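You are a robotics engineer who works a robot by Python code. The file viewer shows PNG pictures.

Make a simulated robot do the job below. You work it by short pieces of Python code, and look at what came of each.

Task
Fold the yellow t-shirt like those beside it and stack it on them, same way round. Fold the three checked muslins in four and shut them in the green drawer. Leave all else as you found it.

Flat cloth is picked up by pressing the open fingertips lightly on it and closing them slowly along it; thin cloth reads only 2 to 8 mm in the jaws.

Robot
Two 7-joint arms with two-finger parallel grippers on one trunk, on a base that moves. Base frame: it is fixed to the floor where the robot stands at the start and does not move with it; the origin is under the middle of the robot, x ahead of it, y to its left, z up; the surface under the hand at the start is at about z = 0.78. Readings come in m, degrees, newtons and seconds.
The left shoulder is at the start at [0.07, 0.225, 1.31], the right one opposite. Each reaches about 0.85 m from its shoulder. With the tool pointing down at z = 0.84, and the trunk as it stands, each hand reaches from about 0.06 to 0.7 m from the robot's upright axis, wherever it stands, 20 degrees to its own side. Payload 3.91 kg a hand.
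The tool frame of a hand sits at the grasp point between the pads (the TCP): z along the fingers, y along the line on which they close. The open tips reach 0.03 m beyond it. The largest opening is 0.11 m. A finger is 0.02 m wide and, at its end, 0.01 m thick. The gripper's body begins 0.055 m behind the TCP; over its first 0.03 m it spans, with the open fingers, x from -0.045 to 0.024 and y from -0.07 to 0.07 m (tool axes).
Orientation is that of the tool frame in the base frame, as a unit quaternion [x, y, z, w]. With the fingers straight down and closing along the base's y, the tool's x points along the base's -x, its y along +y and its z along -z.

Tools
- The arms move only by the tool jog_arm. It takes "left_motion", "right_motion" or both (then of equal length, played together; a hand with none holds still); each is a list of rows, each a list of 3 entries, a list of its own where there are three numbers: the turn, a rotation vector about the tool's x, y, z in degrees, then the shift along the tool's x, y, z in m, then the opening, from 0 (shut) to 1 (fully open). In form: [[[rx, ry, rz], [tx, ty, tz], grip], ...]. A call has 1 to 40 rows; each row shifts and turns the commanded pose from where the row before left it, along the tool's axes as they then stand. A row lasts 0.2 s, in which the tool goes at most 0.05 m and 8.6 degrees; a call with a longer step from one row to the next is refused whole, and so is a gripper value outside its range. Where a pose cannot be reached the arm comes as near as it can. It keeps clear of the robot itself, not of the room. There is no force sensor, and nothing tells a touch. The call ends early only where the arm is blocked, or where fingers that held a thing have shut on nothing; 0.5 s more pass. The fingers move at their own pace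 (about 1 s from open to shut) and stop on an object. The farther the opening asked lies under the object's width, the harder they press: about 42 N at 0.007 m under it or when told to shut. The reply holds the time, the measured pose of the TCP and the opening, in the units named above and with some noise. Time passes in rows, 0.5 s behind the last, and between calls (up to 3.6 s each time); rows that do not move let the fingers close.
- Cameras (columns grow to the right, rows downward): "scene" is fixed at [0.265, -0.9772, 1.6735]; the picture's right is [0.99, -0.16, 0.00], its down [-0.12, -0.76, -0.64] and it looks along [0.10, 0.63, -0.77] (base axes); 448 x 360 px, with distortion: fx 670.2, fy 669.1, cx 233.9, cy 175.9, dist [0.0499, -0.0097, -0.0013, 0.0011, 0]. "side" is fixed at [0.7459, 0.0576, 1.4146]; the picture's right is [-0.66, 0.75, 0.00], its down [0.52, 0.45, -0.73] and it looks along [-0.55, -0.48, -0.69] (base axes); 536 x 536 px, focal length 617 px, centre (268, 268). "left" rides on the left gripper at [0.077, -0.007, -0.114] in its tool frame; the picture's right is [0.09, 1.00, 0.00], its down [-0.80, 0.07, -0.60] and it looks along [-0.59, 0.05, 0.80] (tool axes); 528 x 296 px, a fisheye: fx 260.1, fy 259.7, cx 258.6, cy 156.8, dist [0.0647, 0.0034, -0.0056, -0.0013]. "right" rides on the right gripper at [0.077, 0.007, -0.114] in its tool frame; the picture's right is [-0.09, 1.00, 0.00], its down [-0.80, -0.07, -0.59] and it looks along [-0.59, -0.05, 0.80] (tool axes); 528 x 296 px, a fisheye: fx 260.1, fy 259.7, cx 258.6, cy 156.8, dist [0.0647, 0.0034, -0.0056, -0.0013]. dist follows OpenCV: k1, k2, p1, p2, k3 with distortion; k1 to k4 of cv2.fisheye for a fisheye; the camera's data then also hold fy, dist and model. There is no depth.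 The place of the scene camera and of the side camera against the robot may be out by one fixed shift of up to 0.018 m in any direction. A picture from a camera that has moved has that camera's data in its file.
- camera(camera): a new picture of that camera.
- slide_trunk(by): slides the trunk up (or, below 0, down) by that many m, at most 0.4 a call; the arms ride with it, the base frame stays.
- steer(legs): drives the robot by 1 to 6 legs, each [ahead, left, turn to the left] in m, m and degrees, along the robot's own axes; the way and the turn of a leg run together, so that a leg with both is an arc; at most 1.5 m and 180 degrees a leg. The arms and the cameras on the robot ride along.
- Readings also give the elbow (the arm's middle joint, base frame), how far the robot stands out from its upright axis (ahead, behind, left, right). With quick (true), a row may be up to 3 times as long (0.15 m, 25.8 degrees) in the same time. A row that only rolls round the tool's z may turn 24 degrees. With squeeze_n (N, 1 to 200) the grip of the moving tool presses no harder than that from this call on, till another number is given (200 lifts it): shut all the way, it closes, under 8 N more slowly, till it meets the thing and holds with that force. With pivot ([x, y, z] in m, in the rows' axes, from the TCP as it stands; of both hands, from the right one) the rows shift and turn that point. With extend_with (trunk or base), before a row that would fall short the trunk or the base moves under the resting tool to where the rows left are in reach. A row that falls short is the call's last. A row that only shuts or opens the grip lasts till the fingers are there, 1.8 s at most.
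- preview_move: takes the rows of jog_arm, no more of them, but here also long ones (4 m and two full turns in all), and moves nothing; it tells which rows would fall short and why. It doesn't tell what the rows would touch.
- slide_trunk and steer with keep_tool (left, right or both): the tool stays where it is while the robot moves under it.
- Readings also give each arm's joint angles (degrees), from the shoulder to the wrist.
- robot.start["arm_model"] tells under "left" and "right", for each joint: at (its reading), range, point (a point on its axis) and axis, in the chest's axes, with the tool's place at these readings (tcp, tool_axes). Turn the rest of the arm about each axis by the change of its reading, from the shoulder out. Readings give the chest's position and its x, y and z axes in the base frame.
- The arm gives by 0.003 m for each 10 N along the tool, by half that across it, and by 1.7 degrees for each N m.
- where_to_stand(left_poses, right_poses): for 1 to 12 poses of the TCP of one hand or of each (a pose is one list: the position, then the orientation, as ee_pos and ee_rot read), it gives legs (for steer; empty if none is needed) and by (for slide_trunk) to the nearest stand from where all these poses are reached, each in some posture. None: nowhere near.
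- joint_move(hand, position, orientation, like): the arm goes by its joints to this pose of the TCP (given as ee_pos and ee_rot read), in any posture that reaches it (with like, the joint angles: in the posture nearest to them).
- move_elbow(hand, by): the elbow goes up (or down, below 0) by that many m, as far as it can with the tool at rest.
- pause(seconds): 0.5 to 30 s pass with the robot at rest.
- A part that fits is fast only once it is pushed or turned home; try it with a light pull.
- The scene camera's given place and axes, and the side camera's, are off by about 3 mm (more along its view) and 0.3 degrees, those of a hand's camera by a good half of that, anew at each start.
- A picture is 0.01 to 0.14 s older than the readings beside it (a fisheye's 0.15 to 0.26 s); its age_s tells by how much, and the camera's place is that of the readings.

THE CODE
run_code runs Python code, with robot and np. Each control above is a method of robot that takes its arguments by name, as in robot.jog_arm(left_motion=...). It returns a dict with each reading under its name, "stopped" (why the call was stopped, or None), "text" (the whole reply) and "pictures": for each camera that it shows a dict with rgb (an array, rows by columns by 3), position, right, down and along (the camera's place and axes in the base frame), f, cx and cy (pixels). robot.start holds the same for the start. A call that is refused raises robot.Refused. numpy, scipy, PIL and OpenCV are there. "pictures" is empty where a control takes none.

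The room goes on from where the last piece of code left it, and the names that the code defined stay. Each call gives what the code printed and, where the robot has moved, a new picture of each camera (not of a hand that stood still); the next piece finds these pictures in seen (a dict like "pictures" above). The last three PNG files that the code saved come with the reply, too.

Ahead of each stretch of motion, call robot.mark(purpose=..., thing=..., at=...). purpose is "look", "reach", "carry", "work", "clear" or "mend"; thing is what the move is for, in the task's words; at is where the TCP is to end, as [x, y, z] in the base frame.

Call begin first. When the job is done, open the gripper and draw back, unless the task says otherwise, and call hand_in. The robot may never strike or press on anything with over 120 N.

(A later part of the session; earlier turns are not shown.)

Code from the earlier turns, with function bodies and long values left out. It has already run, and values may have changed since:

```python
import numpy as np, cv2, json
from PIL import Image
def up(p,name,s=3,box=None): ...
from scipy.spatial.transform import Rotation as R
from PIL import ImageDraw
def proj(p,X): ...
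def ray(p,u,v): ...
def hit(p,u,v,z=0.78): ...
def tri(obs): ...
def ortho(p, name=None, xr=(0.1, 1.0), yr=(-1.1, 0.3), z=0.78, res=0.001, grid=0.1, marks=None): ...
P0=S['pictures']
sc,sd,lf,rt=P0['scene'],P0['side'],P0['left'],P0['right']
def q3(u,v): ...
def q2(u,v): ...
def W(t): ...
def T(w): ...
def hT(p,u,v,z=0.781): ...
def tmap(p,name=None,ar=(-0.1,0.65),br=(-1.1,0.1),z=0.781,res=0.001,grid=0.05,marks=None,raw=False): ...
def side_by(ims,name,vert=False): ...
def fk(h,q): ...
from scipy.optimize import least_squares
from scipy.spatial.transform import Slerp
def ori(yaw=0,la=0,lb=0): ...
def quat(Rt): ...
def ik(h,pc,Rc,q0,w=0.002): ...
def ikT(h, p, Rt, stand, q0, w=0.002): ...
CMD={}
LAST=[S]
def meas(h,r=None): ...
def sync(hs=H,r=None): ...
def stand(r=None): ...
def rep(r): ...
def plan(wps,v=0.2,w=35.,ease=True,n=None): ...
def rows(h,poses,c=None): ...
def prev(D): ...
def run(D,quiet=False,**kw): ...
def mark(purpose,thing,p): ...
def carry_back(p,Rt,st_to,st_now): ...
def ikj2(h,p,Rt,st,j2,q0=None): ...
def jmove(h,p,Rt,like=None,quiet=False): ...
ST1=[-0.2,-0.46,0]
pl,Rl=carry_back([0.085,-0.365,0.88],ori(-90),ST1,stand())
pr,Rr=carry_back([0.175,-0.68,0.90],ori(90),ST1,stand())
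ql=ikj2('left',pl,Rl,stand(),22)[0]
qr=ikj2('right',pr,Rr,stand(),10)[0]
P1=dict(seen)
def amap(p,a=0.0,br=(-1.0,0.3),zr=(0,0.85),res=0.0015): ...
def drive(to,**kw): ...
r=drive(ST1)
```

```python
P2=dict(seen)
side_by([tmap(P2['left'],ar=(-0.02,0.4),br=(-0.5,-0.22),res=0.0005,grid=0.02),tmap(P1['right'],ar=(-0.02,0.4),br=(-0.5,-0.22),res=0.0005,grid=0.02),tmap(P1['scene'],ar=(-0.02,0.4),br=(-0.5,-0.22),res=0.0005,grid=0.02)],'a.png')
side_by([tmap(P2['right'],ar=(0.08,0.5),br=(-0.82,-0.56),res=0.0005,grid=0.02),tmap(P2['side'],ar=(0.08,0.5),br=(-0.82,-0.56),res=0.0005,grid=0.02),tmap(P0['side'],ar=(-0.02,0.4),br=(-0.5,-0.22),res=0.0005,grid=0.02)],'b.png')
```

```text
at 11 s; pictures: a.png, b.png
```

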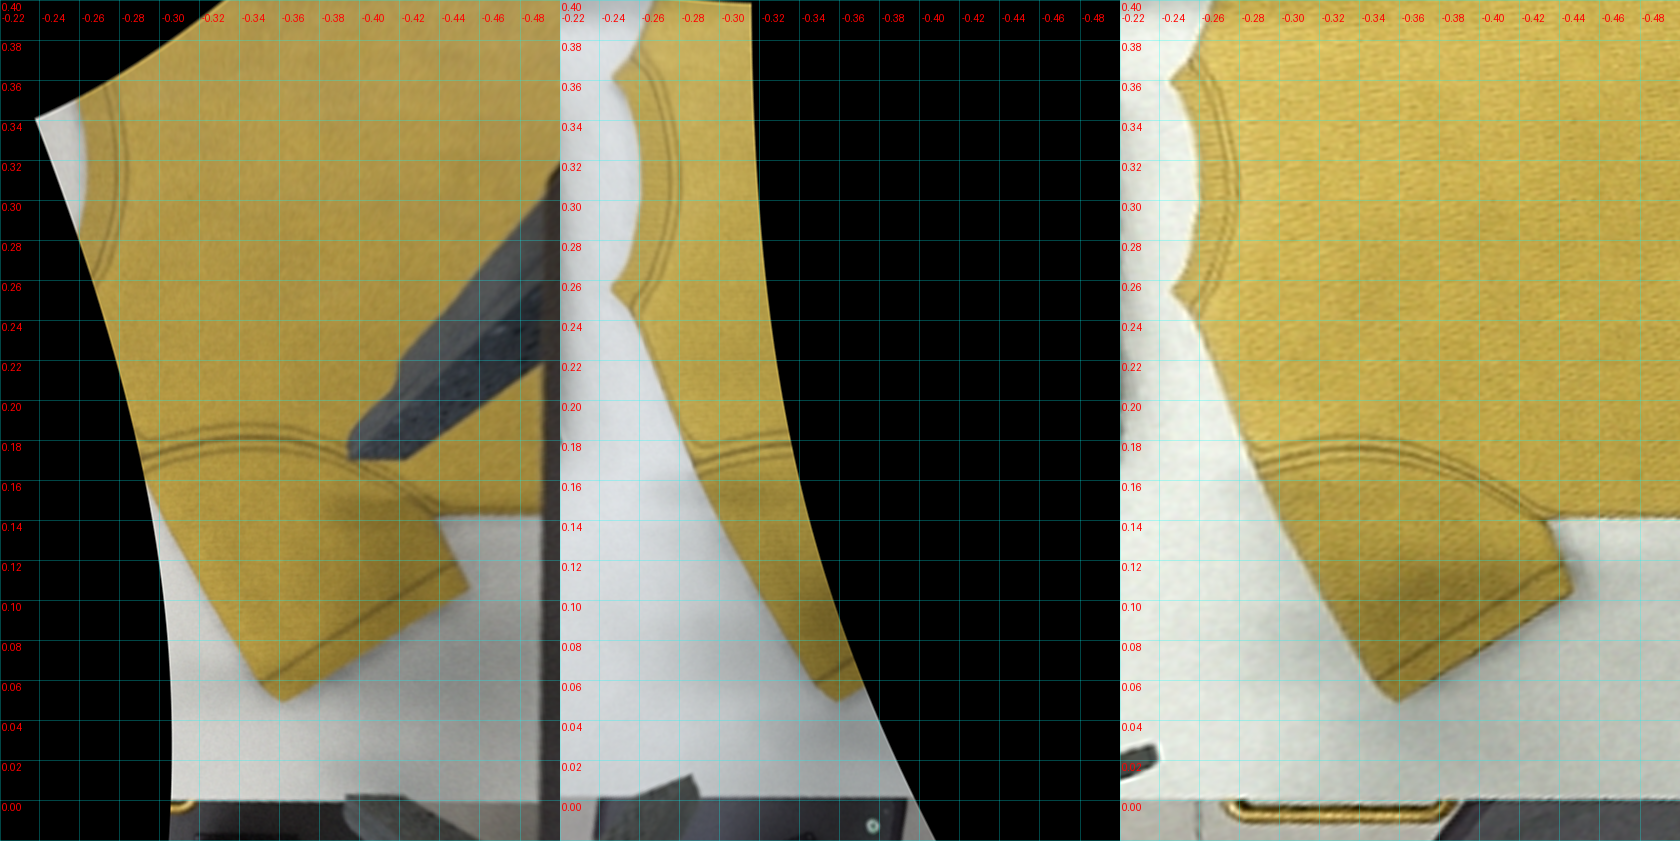

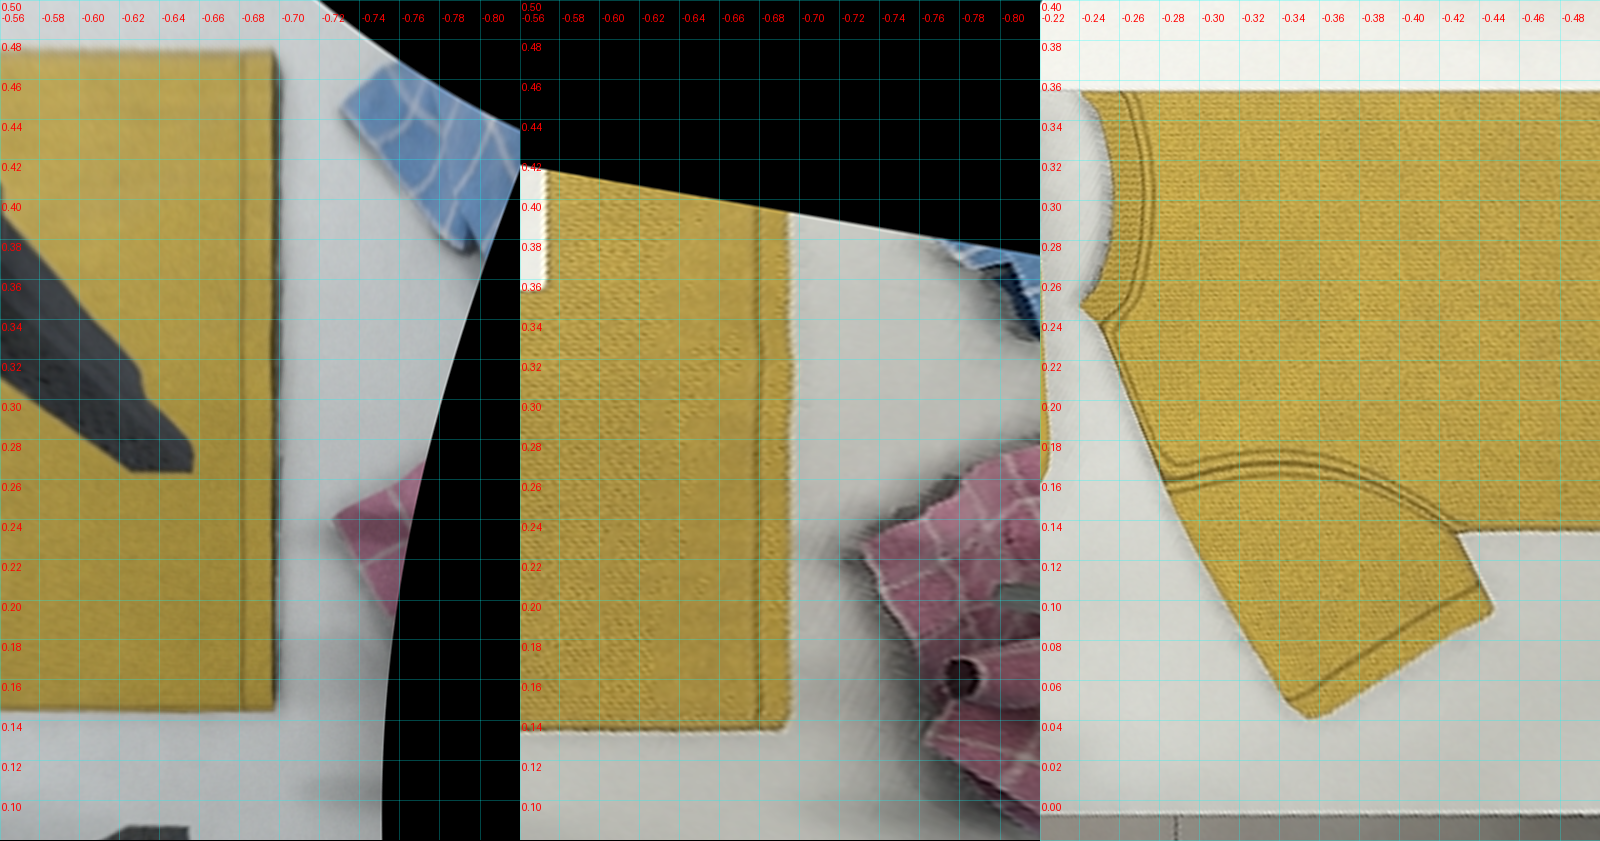

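```python
def px(p,a,b,z=0.781): return proj(p,W([a,b,z]))
OBS=[]
def ob(cam,p,d):
    for k,v in d.items(): OBS.append((cam,p,k,px(p,*v)))
ob('left',P2['left'],dict(tip=(0.049,-0.362),cuff=(0.106,-0.455),pit=(0.1425,-0.439),sh=(0.171,-0.291)))
ob('right',P1['right'],dict(tip=(0.0495,-0.359),cn=(0.2555,-0.2455),cf=(0.362,-0.246),sh=(0.168,-0.288)))
ob('scene',P1['scene'],dict(tip=(0.049,-0.359),cuff=(0.104,-0.447),pit=(0.140,-0.434),cn=(0.2545,-0.2455),cf=(0.359,-0.245),sh=(0.167,-0.289)))
ob('side',P0['side'],dict(tip=(0.041,-0.356),cuff=(0.095,-0.447),pit=(0.133,-0.429),cn=(0.247,-0.241),sh=(0.159,-0.283),hn=(0.134,-0.696)))
ob('right',P2['right'],dict(hn=(0.1445,-0.698),hf=(0.475,-0.697)))
OBS+= [('right',rt,'pit',np.array(q3(1076,103))),('right',rt,'cuff',np.array(q3(1078,17))),('right',rt,'sh',np.array(q3(1280,255))),('right',rt,'cn',np.array(q3(1253,410))),('left',lf,'sh',np.array(q3(204,295))),('left',lf,'cn',np.array(q3(270,474)))]
OBS+= [('scene',sc,'led',np.array(q3(105,986))),('side',sd,'led',np.array(q2(869,812))),('right',P1['right'],'led',np.array(q3(1228,79))),('left',P1['left'],'led',np.array(q3(420,311)))]
names=sorted({o[2] for o in OBS}); cams=['scene','side','left','right']
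def corr(p,c):
    B=np.stack([p['right'],p['down'],p['along']],1); B2=B@R.from_rotvec(c[3:6]).as_matrix()
    q=dict(p); q['position']=np.array(p['position'])+B@c[:3]; q['right'],q['down'],q['along']=B2.T; return q
init={k:T(hit(o[1],*o[3],0.781 if k!='led' else 0.257)) for o in OBS for k in [o[2]]}
def unpack(x):
    C={c:x[6*i:6*i+6] for i,c in enumerate(cams)}; z=x[24]; sh=x[25:28]; zl=x[28]
    pts={k:np.r_[x[29+2*i:31+2*i],z if k!='led' else zl] for i,k in enumerate(names)}
    return C,z,sh,pts
def fB(x):
    C,z,sh,pts=unpack(x); e=[]
    for cam,p,k,uv in OBS: e+=list((proj(corr(p,C[cam]),W(pts[k]))-uv)/0.6)
    for c in cams:
        if c in('scene','side'):
            B=np.stack([P0[c]['right'],P0[c]['down'],P0[c]['along']],1); e+=list((C[c][:3]-B.T@sh)/[.003,.003,.005])+list(C[c][3:]/np.radians(.3))
        else: e+=list(C[c][:3]/[.0015,.0015,.002])+list(C[c][3:]/np.radians(.18))
    return np.r_[e,sh/0.008]
x0=np.r_[np.zeros(24),0.781,0,0,0,0.257,np.concatenate([init[k][:2] for k in names])]
s=least_squares(fB,x0,x_scale=0.001); CC,zc,sh,pts=unpack(s.x)
print('z',zc,np.sqrt(np.linalg.inv(s.jac.T@s.jac)[24,24]),'shift',sh.round(4),'cost',s.cost,len(OBS))
for k in pts: print(k,pts[k].round(4))
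for c in CC: print(c,(CC[c][:3]*1000).round(1),np.degrees(CC[c][3:]).round(2))
def cam(n,fresh=False):
    if fresh or n not in seen: p=robot.camera(camera=n)['pictures'][n]
    else: p=seen[n]
    return corr(p,CC[n])
```

```text
z 0.7837404221040807 0.0014184719420882537 shift [ 0.004  -0.0077  0.0021] cost 17.81085848995378 32
cf [ 0.3609 -0.2481  0.7837]
cn [ 0.2553 -0.248   0.7837]
cuff [ 0.1056 -0.451   0.7837]
hf [ 0.4728 -0.6988  0.7837]
hn [ 0.1438 -0.7006  0.7837]
led [-0.3236 -0.4212  0.2628]
pit [ 0.1417 -0.4356  0.7837]
sh [ 0.1681 -0.2905  0.7837]
tip [ 0.0499 -0.3615  0.7837]
scene [ 5.5  2.9 -7.4] [ 0.14 -0.24  0.06]
side [-9.6 -3.   3.2] [-0.04 -0.1  -0.  ]
left [-0.2 -0.8  1.3] [-0.01  0.13 -0.36]
right [-0.1 -0.5 -2.9] [ 0.07  0.15 -0.09]
at 11 s; pictures: none, as the robot has not moved
```

```python
G=lambda w: w/0.11
gl=np.array([0.084,-0.367,0.8115]); gr=np.array([0.175,-0.686,0.8115])
mark('reach','yellow t-shirt',gl)
up_=lambda p,d: np.array(p,float)+[0,0,d]
D=plan({'left':[(up_(gl,0.012),ori(-90),G(0.04))],'right':[(up_(gr,0.012),ori(90),G(0.04))]},v=0.09)
for h,g in(('left',gl),('right',gr)):
    Rt=D[h][-1][1]; D[h]+=[(up_(g,d),Rt,G(0.04)) for d in(0.007,0.003,0.001,0)]
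r=run(D)
```

```text
left T [ 0.084  -0.3663  0.8127] err mm [-0.   0.7  1.2] rot 0.2 w 0.04 q [-19, 15, -38, 114, 34, -89, -83] elb [-0.21 -0.17  1.03]
right T [ 0.1748 -0.6856  0.8131] err mm [-0.2  0.4  1.6] rot 0.2 w 0.0399 q [-14, 2, -7, 105, 23, -92, -107] elb [-0.18 -0.7   1.01]
t 13.3 stand [np.float64(-0.1974), np.float64(-0.4628), np.float64(-0.2), 1.3099]
at 13 s; pictures: scene, right, left, side
```

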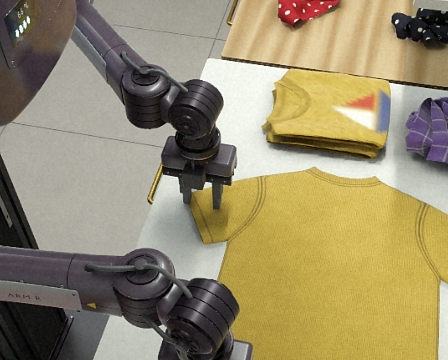

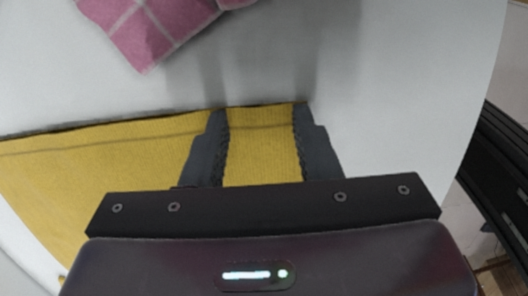

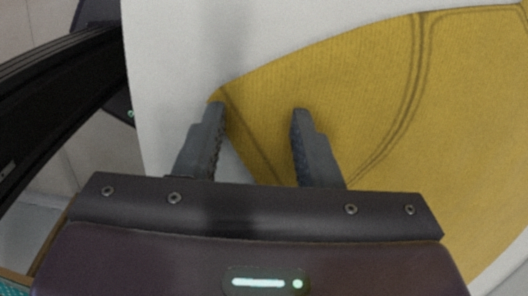

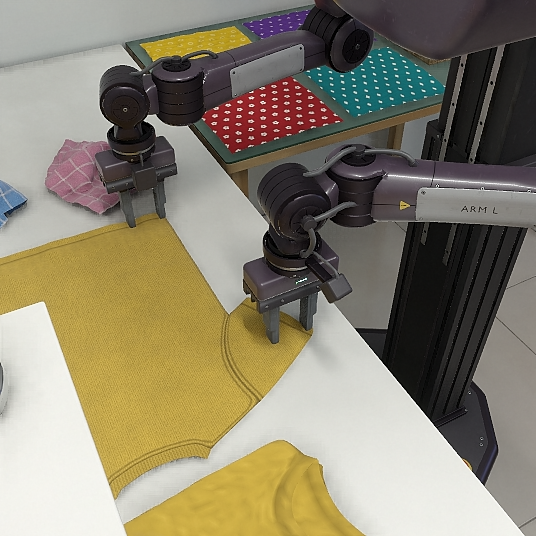

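```python
def pinch(sh,n=7,hold=2,dz=0.0,**kw):
    """sh: {hand: shift of the TCP during the closing}"""
    D={}
    for h,d in sh.items():
        p,Rt,g=CMD[h]; d=np.array(list(d)[:2]+[dz])
        D[h]=[(p+d*(i+1)/n,Rt,g*(1-(i+1)/n)) for i in range(n)]; D[h]+=[D[h][-1]]*hold
    return run(D,**kw)
mark('work','yellow t-shirt',gl+[0.017,0,0])
r=pinch({'left':(0.017,0),'right':(0.017,0)})
```

```text
left T [ 0.1005 -0.3667  0.8126] err mm [-0.5  0.3  1.1] rot 0.1 w 0.0039 q [-18, 13, -36, 112, 33, -90, -85] elb [-0.2  -0.18  1.02]
right T [ 0.1912 -0.6855  0.8131] err mm [-0.8  0.5  1.6] rot 0.1 w 0.0034 q [-11, 2, -7, 103, 22, -92, -106] elb [-0.17 -0.7   1.01]
t 15.2 stand [np.float64(-0.1974), np.float64(-0.4628), np.float64(-0.2), 1.3097]
at 15 s; pictures: scene, right, left, side
```

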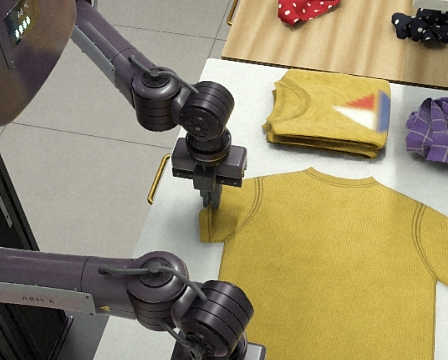

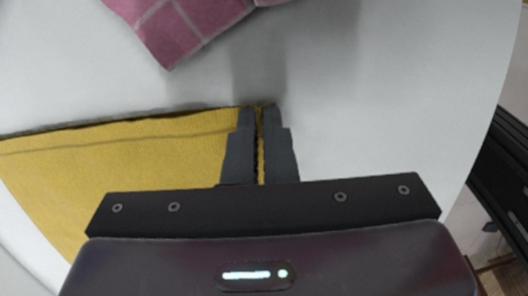

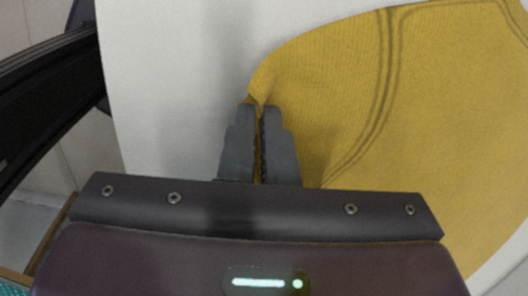

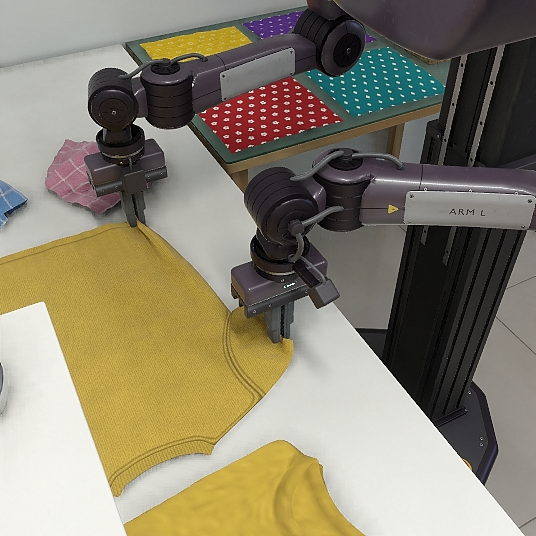

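```python
def tcp(tip,Rt): return np.array(tip,float)-0.03*Rt[:,2]
def tip(h): return CMD[h][0]+0.03*CMD[h][1][:,2]
def arc(h,end,R1,apex,N,p_=1.0):
    s0=tip(h); end=np.array(end,float); R0=CMD[h][1]; g=CMD[h][2]; sl=Slerp([0,1],R.from_matrix([R0,R1])); out=[]
    for i in range(1,N+1):
        u=i/N; u=0.5*u+0.5*(1-np.cos(np.pi*u))/2; th=np.pi*u; k=(1-np.cos(th))/2; k=0.75*k+0.25*u
        p=s0+(end-s0)*k; p[2]+=apex*np.sin(th); Rt=sl(k**p_).as_matrix(); out.append((tcp(p,Rt),Rt,g))
    return out
D={'left':arc('left',[0.338,-0.367,0.797],ori(-90,18),0.092,16,2),'right':arc('right',[0.249,-0.686,0.796],ori(90,25),0.022,16,1.5)}
prev(D)
```

```text
16 rows: every row is in reach
at 15 s; pictures: scene, side
```

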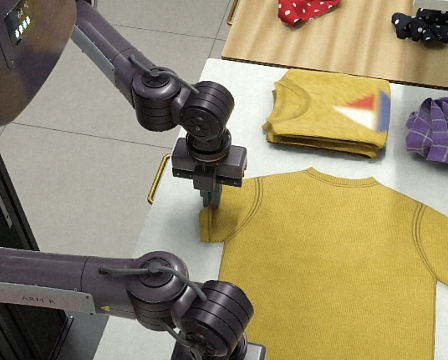

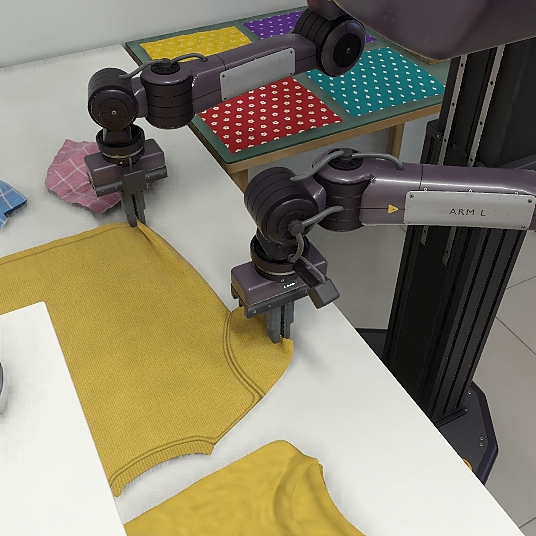

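```python
mark('work','yellow t-shirt',D['left'][-1][0])
r=run(D)
```

```text
left T [ 0.347  -0.3669  0.8256] err mm [-0.2  0.1  0.1] rot 0.1 w 0.0038 q [35, -10, -11, 46, 20, -100, -94] elb [ 0.06 -0.3   1.08]
right T [ 0.2616 -0.686   0.8238] err mm [-0.1  0.   0.6] rot 0.4 w 0.0034 q [18, 2, -8, 70, 17, -113, -102] elb [-0.02 -0.7   1.03]
t 19.1 stand [np.float64(-0.1974), np.float64(-0.4629), np.float64(-0.2), 1.3097]
at 19 s; pictures: scene, right, left, side
```

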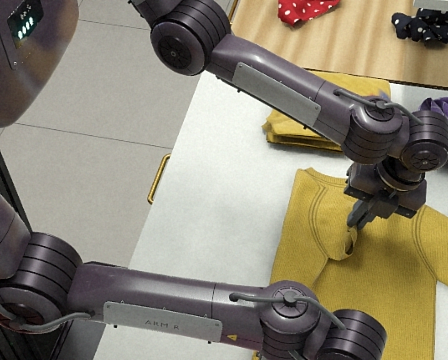

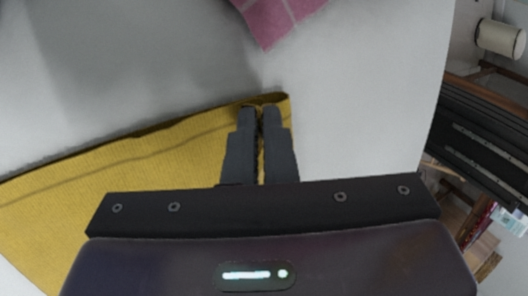

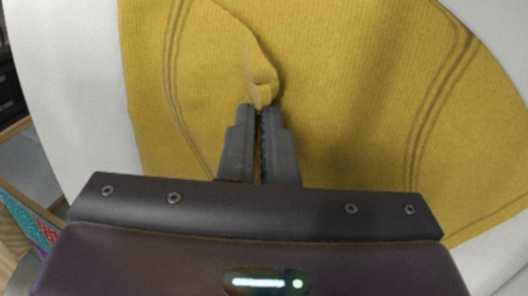

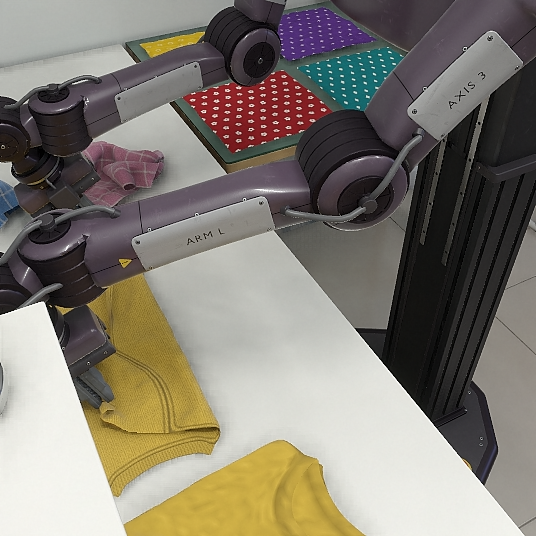

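```python
def maps(ns,name,ar,br,res=0.0007,z=0.786,grid=0.05,vert=False,marks=None,fresh=False):
    side_by([tmap(cam(n,fresh),ar=ar,br=br,res=res,z=z,grid=grid,marks=marks) for n in ns],name,vert)
maps(['scene','side'],'a.png',(0.15,0.5),(-0.75,-0.2))
maps(['left','right'],'b.png',(0.15,0.5),(-0.75,-0.2))
```

```text
at 19 s; pictures: a.png, b.png
```

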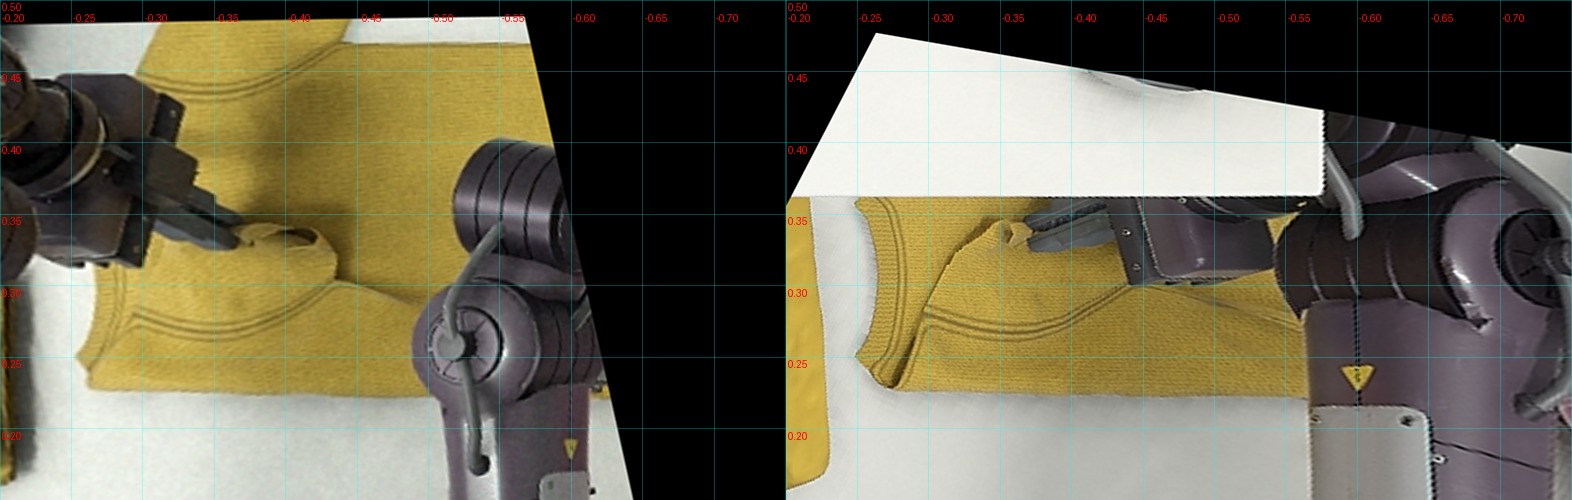

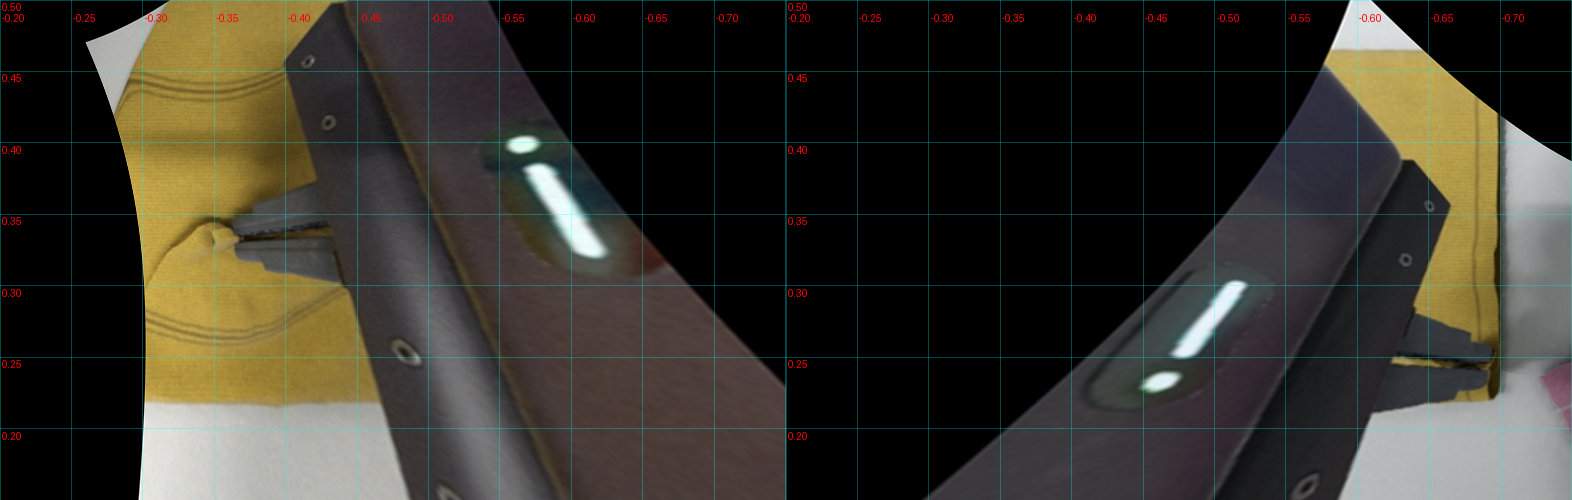

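```python
def tw(tp,Rt,g): return (tcp(tp,Rt),Rt,g)
tl,tr=tip('left'),tip('right')
mark('clear','yellow t-shirt',[0.42,-0.367,0.88])
D=plan({'left':[tw(tl+[0.004,0,0],ori(-90,17),G(0.015)),tw(tl+[0.02,0,0],ori(-90,12),G(0.04)),tw(tl+[0.07,0,0.002],ori(-90,0),G(0.04)),tw(tl+[0.08,0,0.05],ori(-90,0),G(0.04))],
        'right':[tw(tr+[0.004,0,0],ori(90,24),G(0.015)),tw(tr+[0.02,0,0.001],ori(90,17),G(0.04)),tw(tr+[0.07,0,0.001],ori(90,4),G(0.04)),tw(tr+[0.10,0,0.05],ori(90,0),G(0.04))]},v=0.07,w=15)
for h in D: D[h]=[(CMD[h][0],CMD[h][1],G(0.015))]+[(p,Rt,max(g,G(0.015))) for p,Rt,g in D[h]]
r=run(D)
```

```text
left T [ 0.4185 -0.3663  0.8763] err mm [ 0.5  0.7 -0.7] rot 0.2 w 0.0399 q [36, -9, -12, 54, 18, -91, -93] elb [ 0.06 -0.29  1.08]
right T [ 0.3488 -0.6856  0.877 ] err mm [-0.2  0.4  1. ] rot 0.2 w 0.0403 q [19, 1, -5, 80, 16, -99, -102] elb [-0.01 -0.69  1.03]
t 23.0 stand [np.float64(-0.1974), np.float64(-0.4629), np.float64(-0.2), 1.3097]
at 23 s; pictures: scene, right, left, side
```

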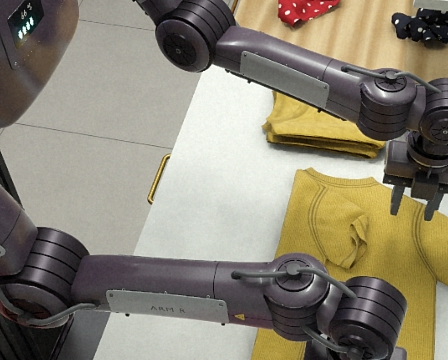

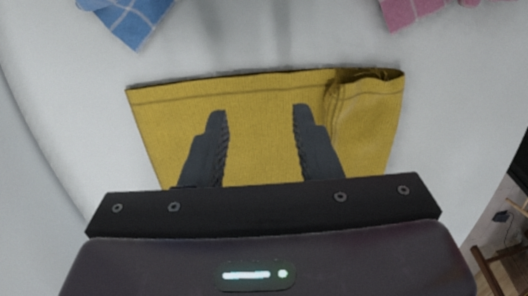

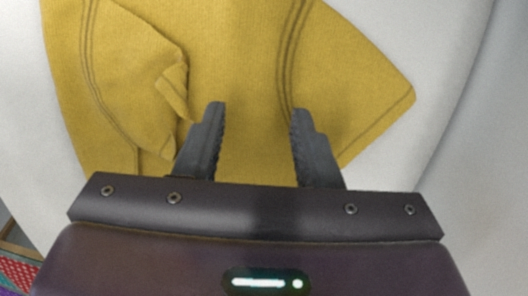

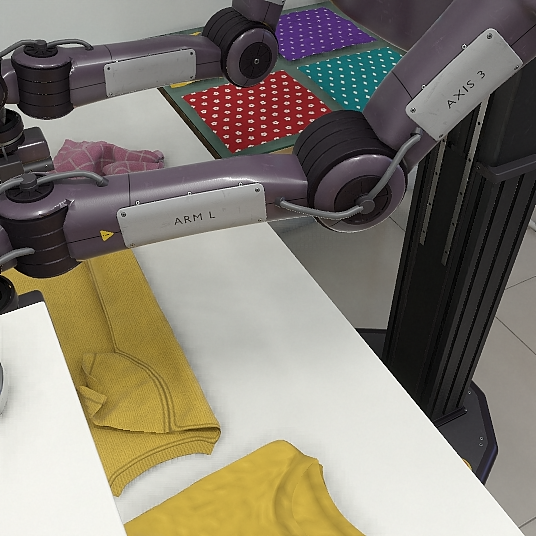

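```python
maps(['scene','left'],'a.png',(0.18,0.62),(-0.55,-0.22),res=0.0005)
up(seen['right'],'b.png',5,(220,30,440,200)); up(seen['side'],'c.png',4,(40,240,260,510))
```

```text
at 23 s; pictures: a.png, b.png, c.png
```

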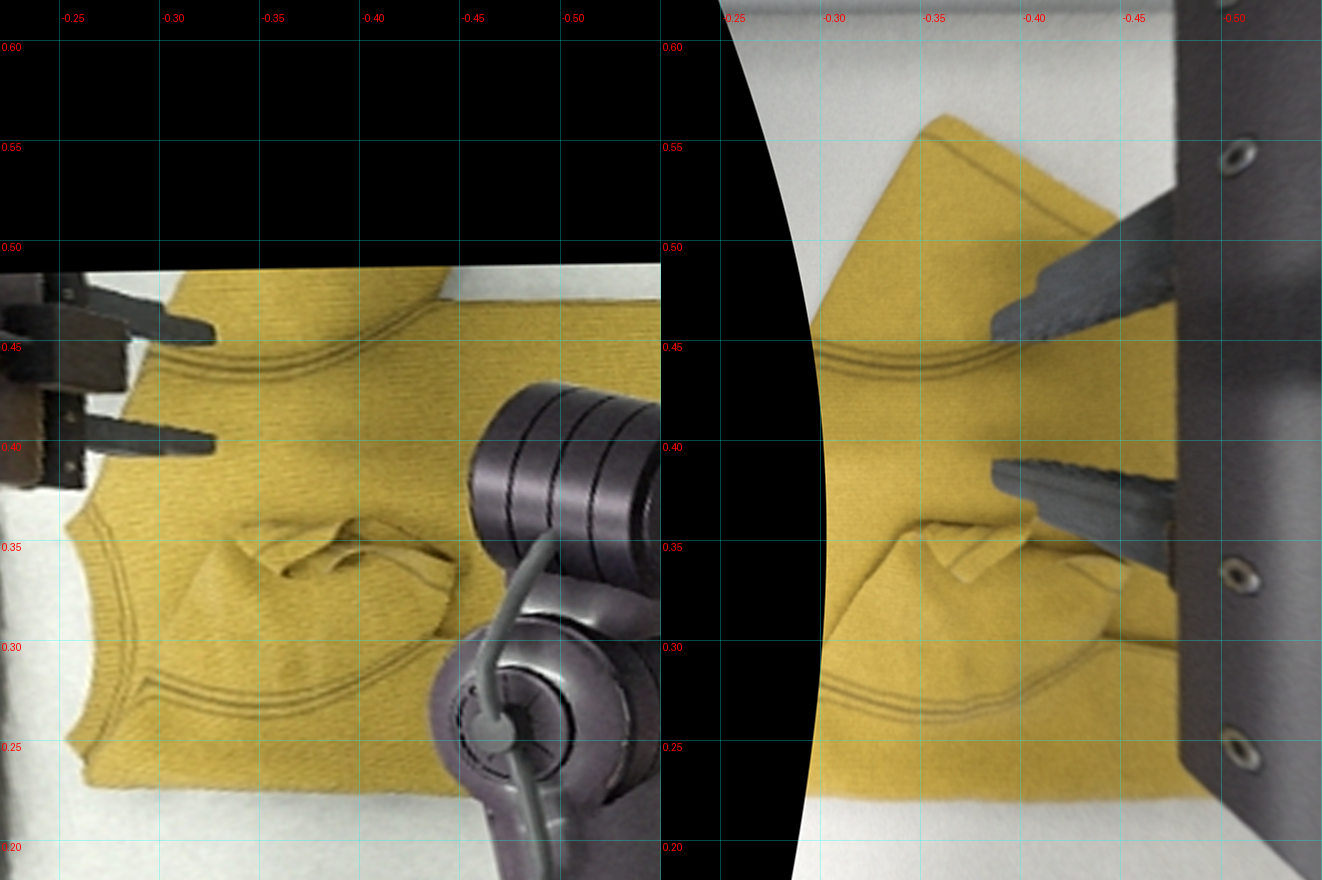

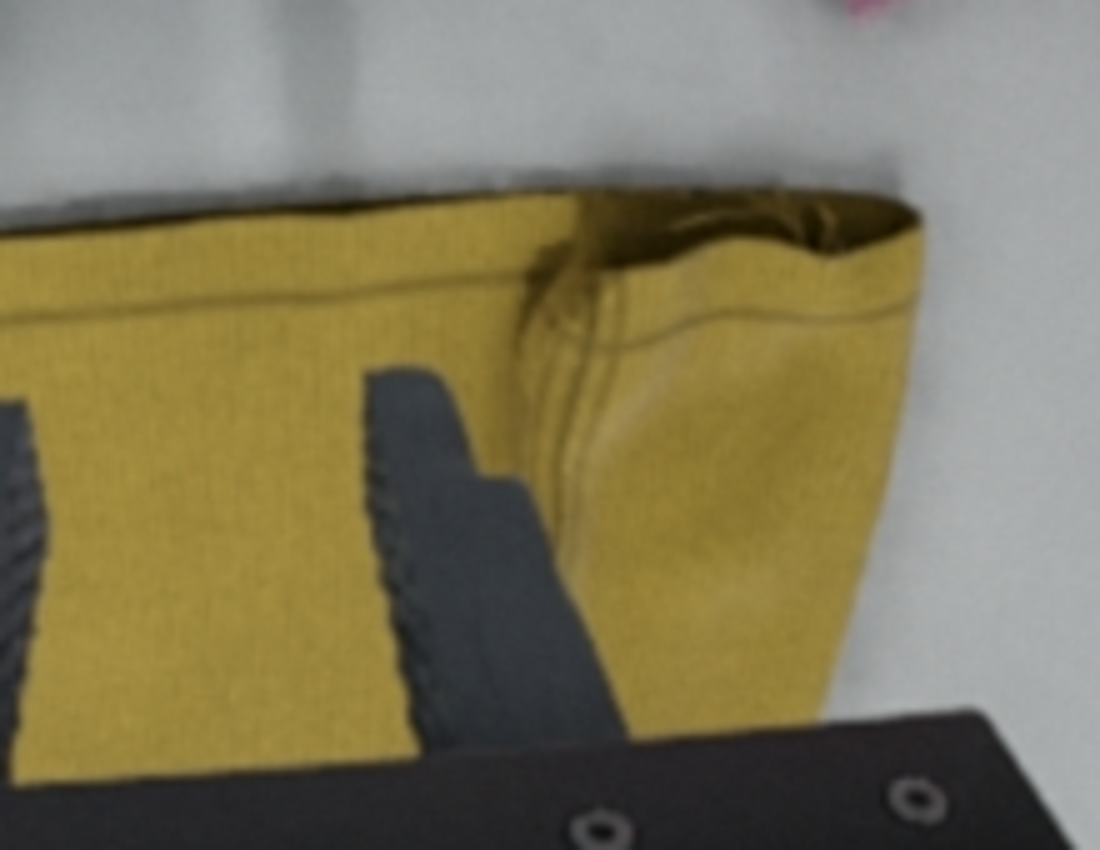

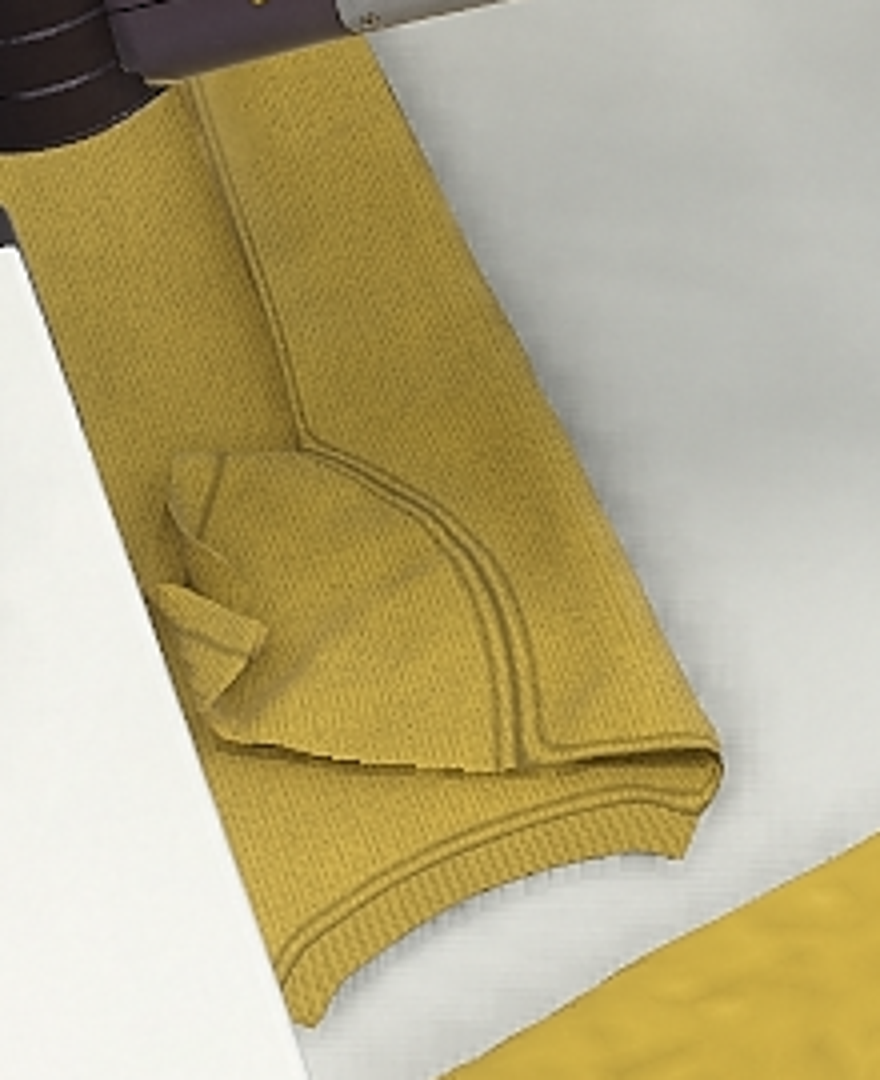

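```python
Rl=ori(-90); g=G(0.04)
mark('mend','yellow t-shirt',[0.43,-0.37,0.86])
D=plan({'left':[tw([0.35,-0.37,0.82],Rl,g),tw([0.343,-0.37,0.797],Rl,g)]},v=0.12)
D['left']+=[tw([0.343,-0.37,0.790],Rl,g),tw([0.343,-0.37,0.7872],Rl,g)]+[tw([a,-0.37,0.7872],Rl,g) for a in np.linspace(0.343,0.42,10)[1:]]+[tw([0.426,-0.37,0.795],Rl,g),tw([0.43,-0.368,0.815],Rl,g),tw([0.432,-0.367,0.84],Rl,g)]
r=run(D)
```

```text
left T [ 0.4328 -0.3663  0.8694] err mm [ 0.8  0.7 -0.6] rot 0.2 w 0.0399 q [40, -10, -10, 46, 19, -87, -94] elb [ 0.08 -0.3   1.1 ]
right T [ 0.3486 -0.6856  0.8766] err mm [-0.4  0.4  0.6] rot 0.2 w 0.0403 q [19, 1, -5, 80, 16, -99, -102] elb [-0.01 -0.69  1.03]
t 27.1 stand [np.float64(-0.1974), np.float64(-0.4628), np.float64(-0.2), 1.3101]
at 27 s; pictures: scene, left, side
```

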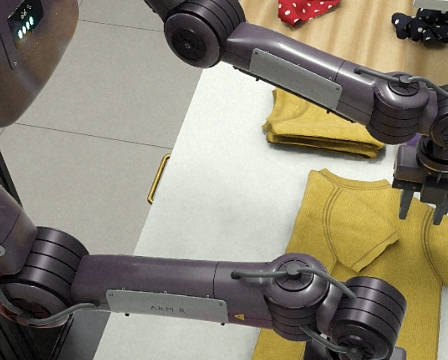

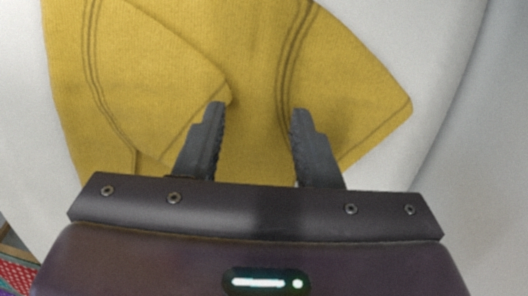

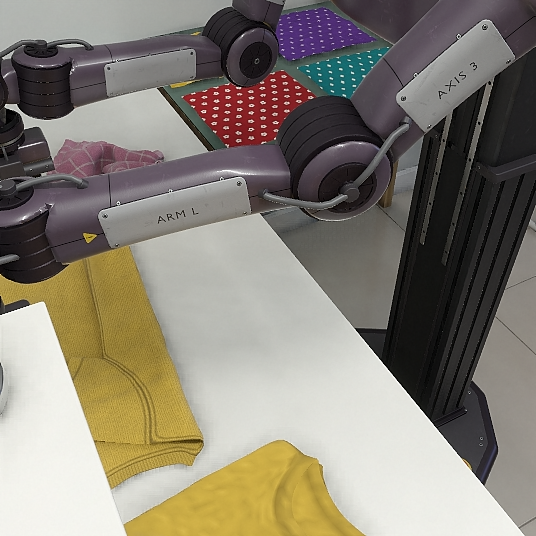

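```python
maps(['scene','left'],'a.png',(0.18,0.64),(-0.65,-0.22),res=0.0006,z=0.784)
side_by([tmap(cam('right',True),ar=(0.18,0.55),br=(-0.75,-0.5),res=0.0006,z=0.784),tmap(cam('side'),ar=(0.18,0.55),br=(-0.75,-0.22),res=0.0006,z=0.784)],'b.png')
```

```text
at 27 s; pictures: a.png, b.png
```

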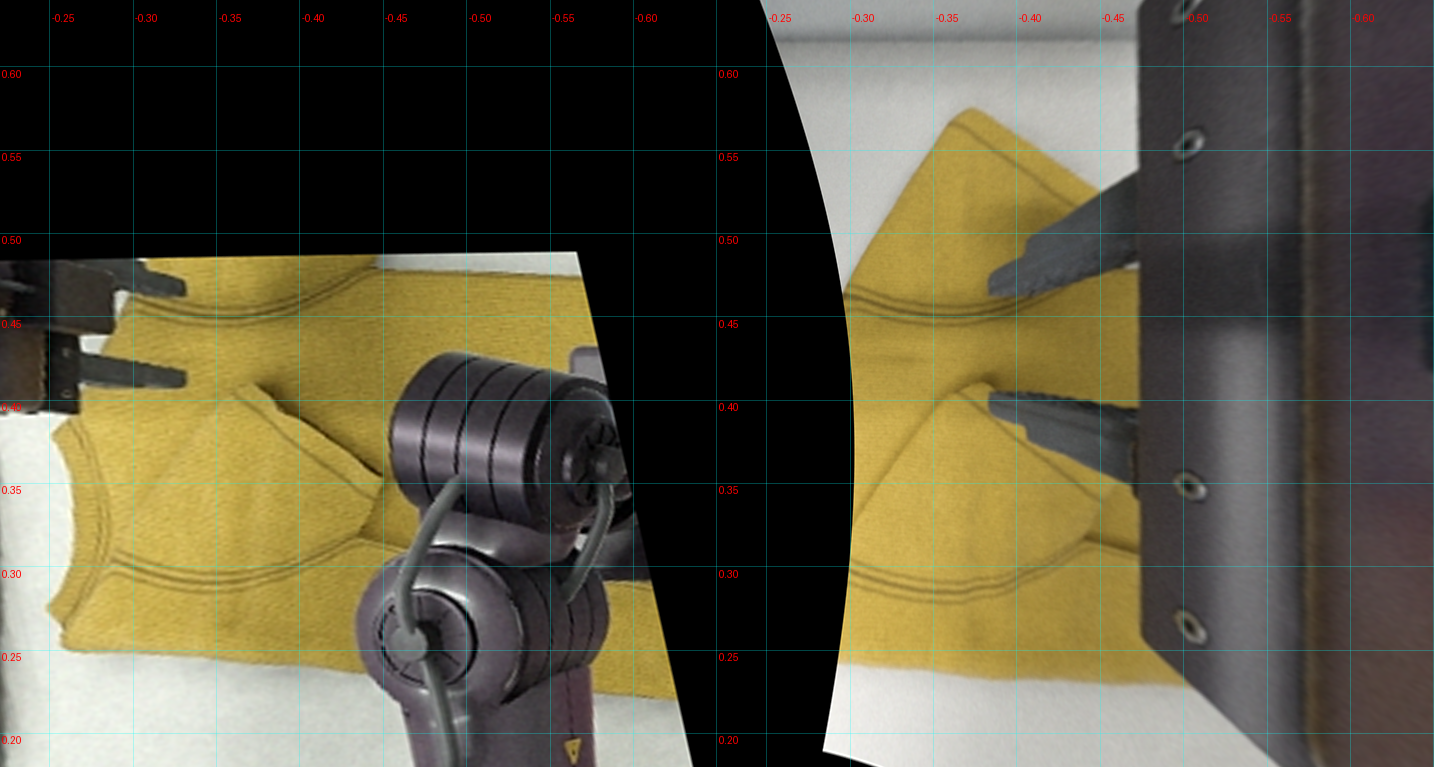

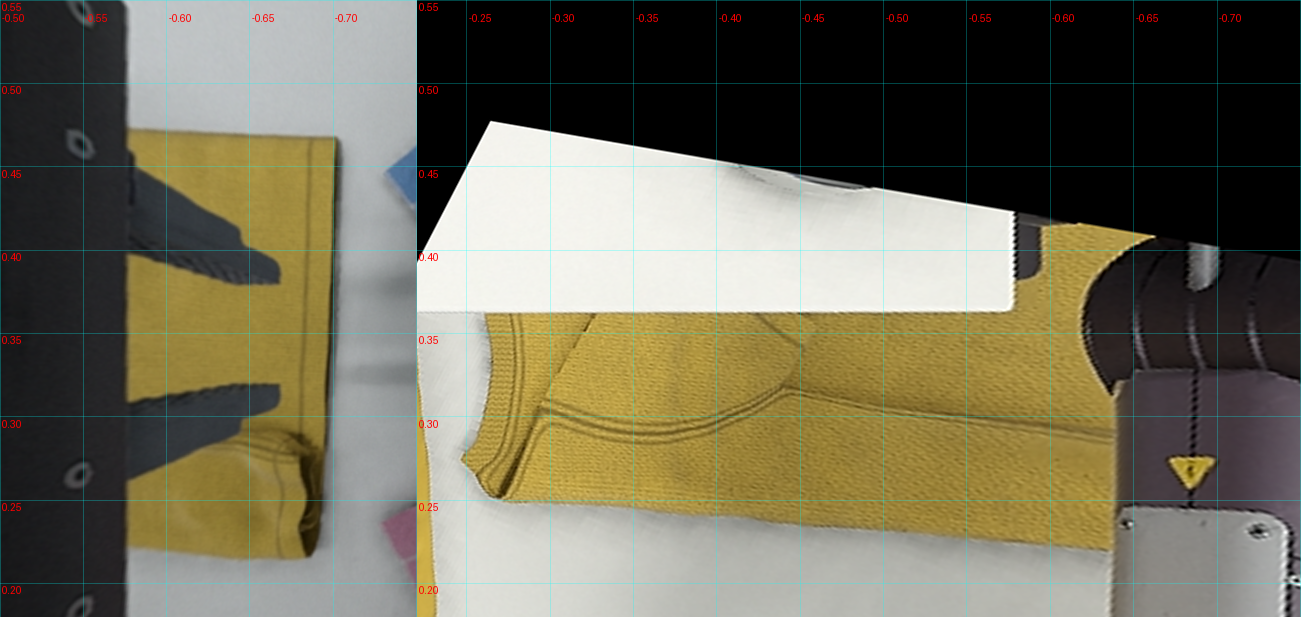

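```python
mark('reach','yellow t-shirt',[0.535,-0.38,0.87])
r=drive([-0.10,-0.475,0])
def leanv(yaw,dirn,ang):
    d=np.array(dirn,float); d/=np.linalg.norm(d); return ori(yaw,ang*d[0],ang*d[1])
RLg=leanv(-123.5,(-0.55,-0.83),18)
tl=np.array([0.541,-0.391,0.7845]); tr=np.array([0.4495,-0.687,0.7815])
D=plan({'left':[tw(tl+[0,0,0.012],RLg,G(0.024))],'right':[tw(tr+[0,0,0.012],ori(88),G(0.024))]},v=0.1,w=25)
prev(D)
```

```text
left T [ 0.5302 -0.3768  0.8698] err mm [0. 0. 0.] rot 0.0 w 0.0399 q [40, -10, -10, 46, 19, -87, -94] elb [ 0.18 -0.31  1.1 ]
right T [ 0.447  -0.6961  0.8767] err mm [0. 0. 0.] rot 0.0 w 0.0403 q [19, 1, -5, 80, 16, -99, -102] elb [ 0.09 -0.7   1.03]
t 29.0 stand [np.float64(-0.0979), np.float64(-0.4749), np.float64(-0.4), 1.3101]
9 rows: every row is in reach
at 29 s; pictures: scene, right, left, side
```

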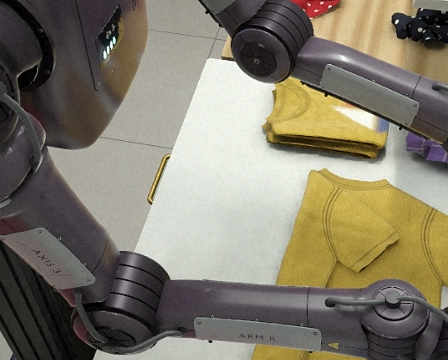

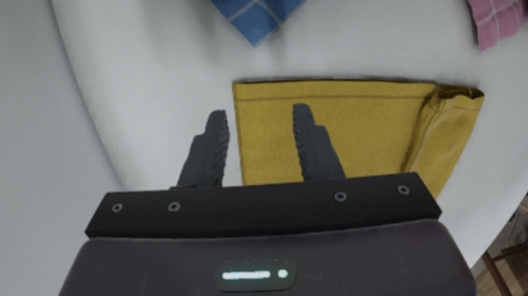

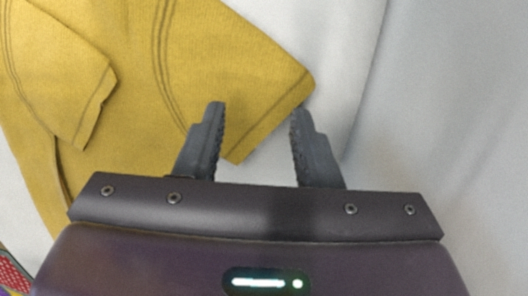

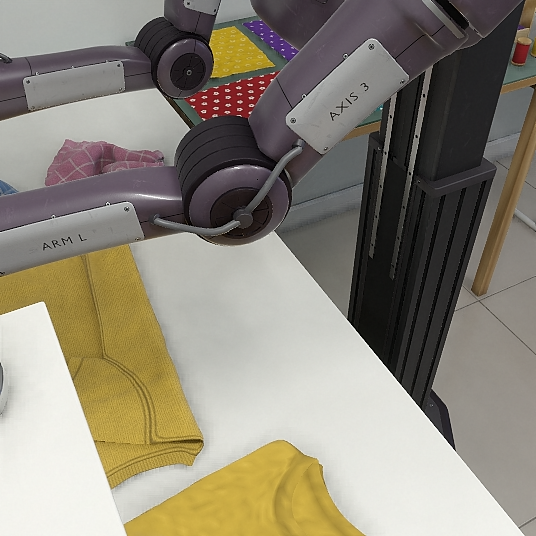

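```python
side_by([tmap(cam('left'),ar=(0.36,0.64),br=(-0.5,-0.28),res=0.0004,z=0.783,grid=0.02,marks=[tl]),tmap(cam('right'),ar=(0.2,0.5),br=(-0.76,-0.58),res=0.0004,z=0.783,grid=0.02,marks=[tr])],'a.png')
```

```text
at 29 s; pictures: a.png
```

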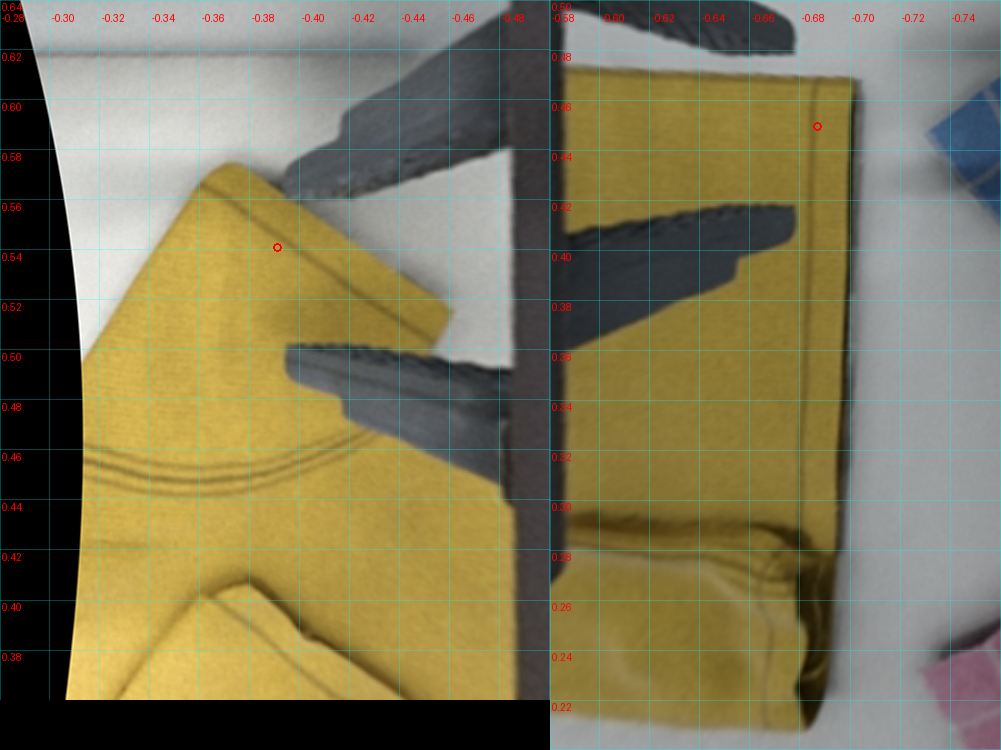

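```python
tl=np.array([0.547,-0.3815,0.7840]); tr=np.array([0.4495,-0.687,0.7815]); g=G(0.026)
def descend(tg,v=0.1,w=25,via=None):
    wp={h:(via[h] if via else [])+[tw(up_(t,0.012),Rt,g)] for h,(t,Rt,g) in tg.items()}
    D=plan(wp,v=v,w=w)
    for h,(t,Rt,g) in tg.items(): D[h]+=[tw(up_(t,d),Rt,g) for d in(0.006,0.002,0)]
    return D
mark('reach','yellow t-shirt',tcp(tl,RLg))
r=run(descend({'left':(tl,RLg,g),'right':(tr,ori(88),g)}))
```

```text
left T [ 0.5426 -0.3904  0.8139] err mm [ 0.8 -1.2  1.4] rot 0.2 w 0.0258 q [45, -9, -31, 30, 8, -71, -101] elb [ 0.19 -0.31  1.11]
right T [ 0.4496 -0.6868  0.813 ] err mm [0.1 0.2 1.5] rot 0.3 w 0.0256 q [20, -2, -4, 69, 15, -88, -99] elb [ 0.09 -0.69  1.03]
t 32.3 stand [np.float64(-0.0979), np.float64(-0.4749), np.float64(-0.4), 1.3102]
at 32 s; pictures: scene, right, left, side
```

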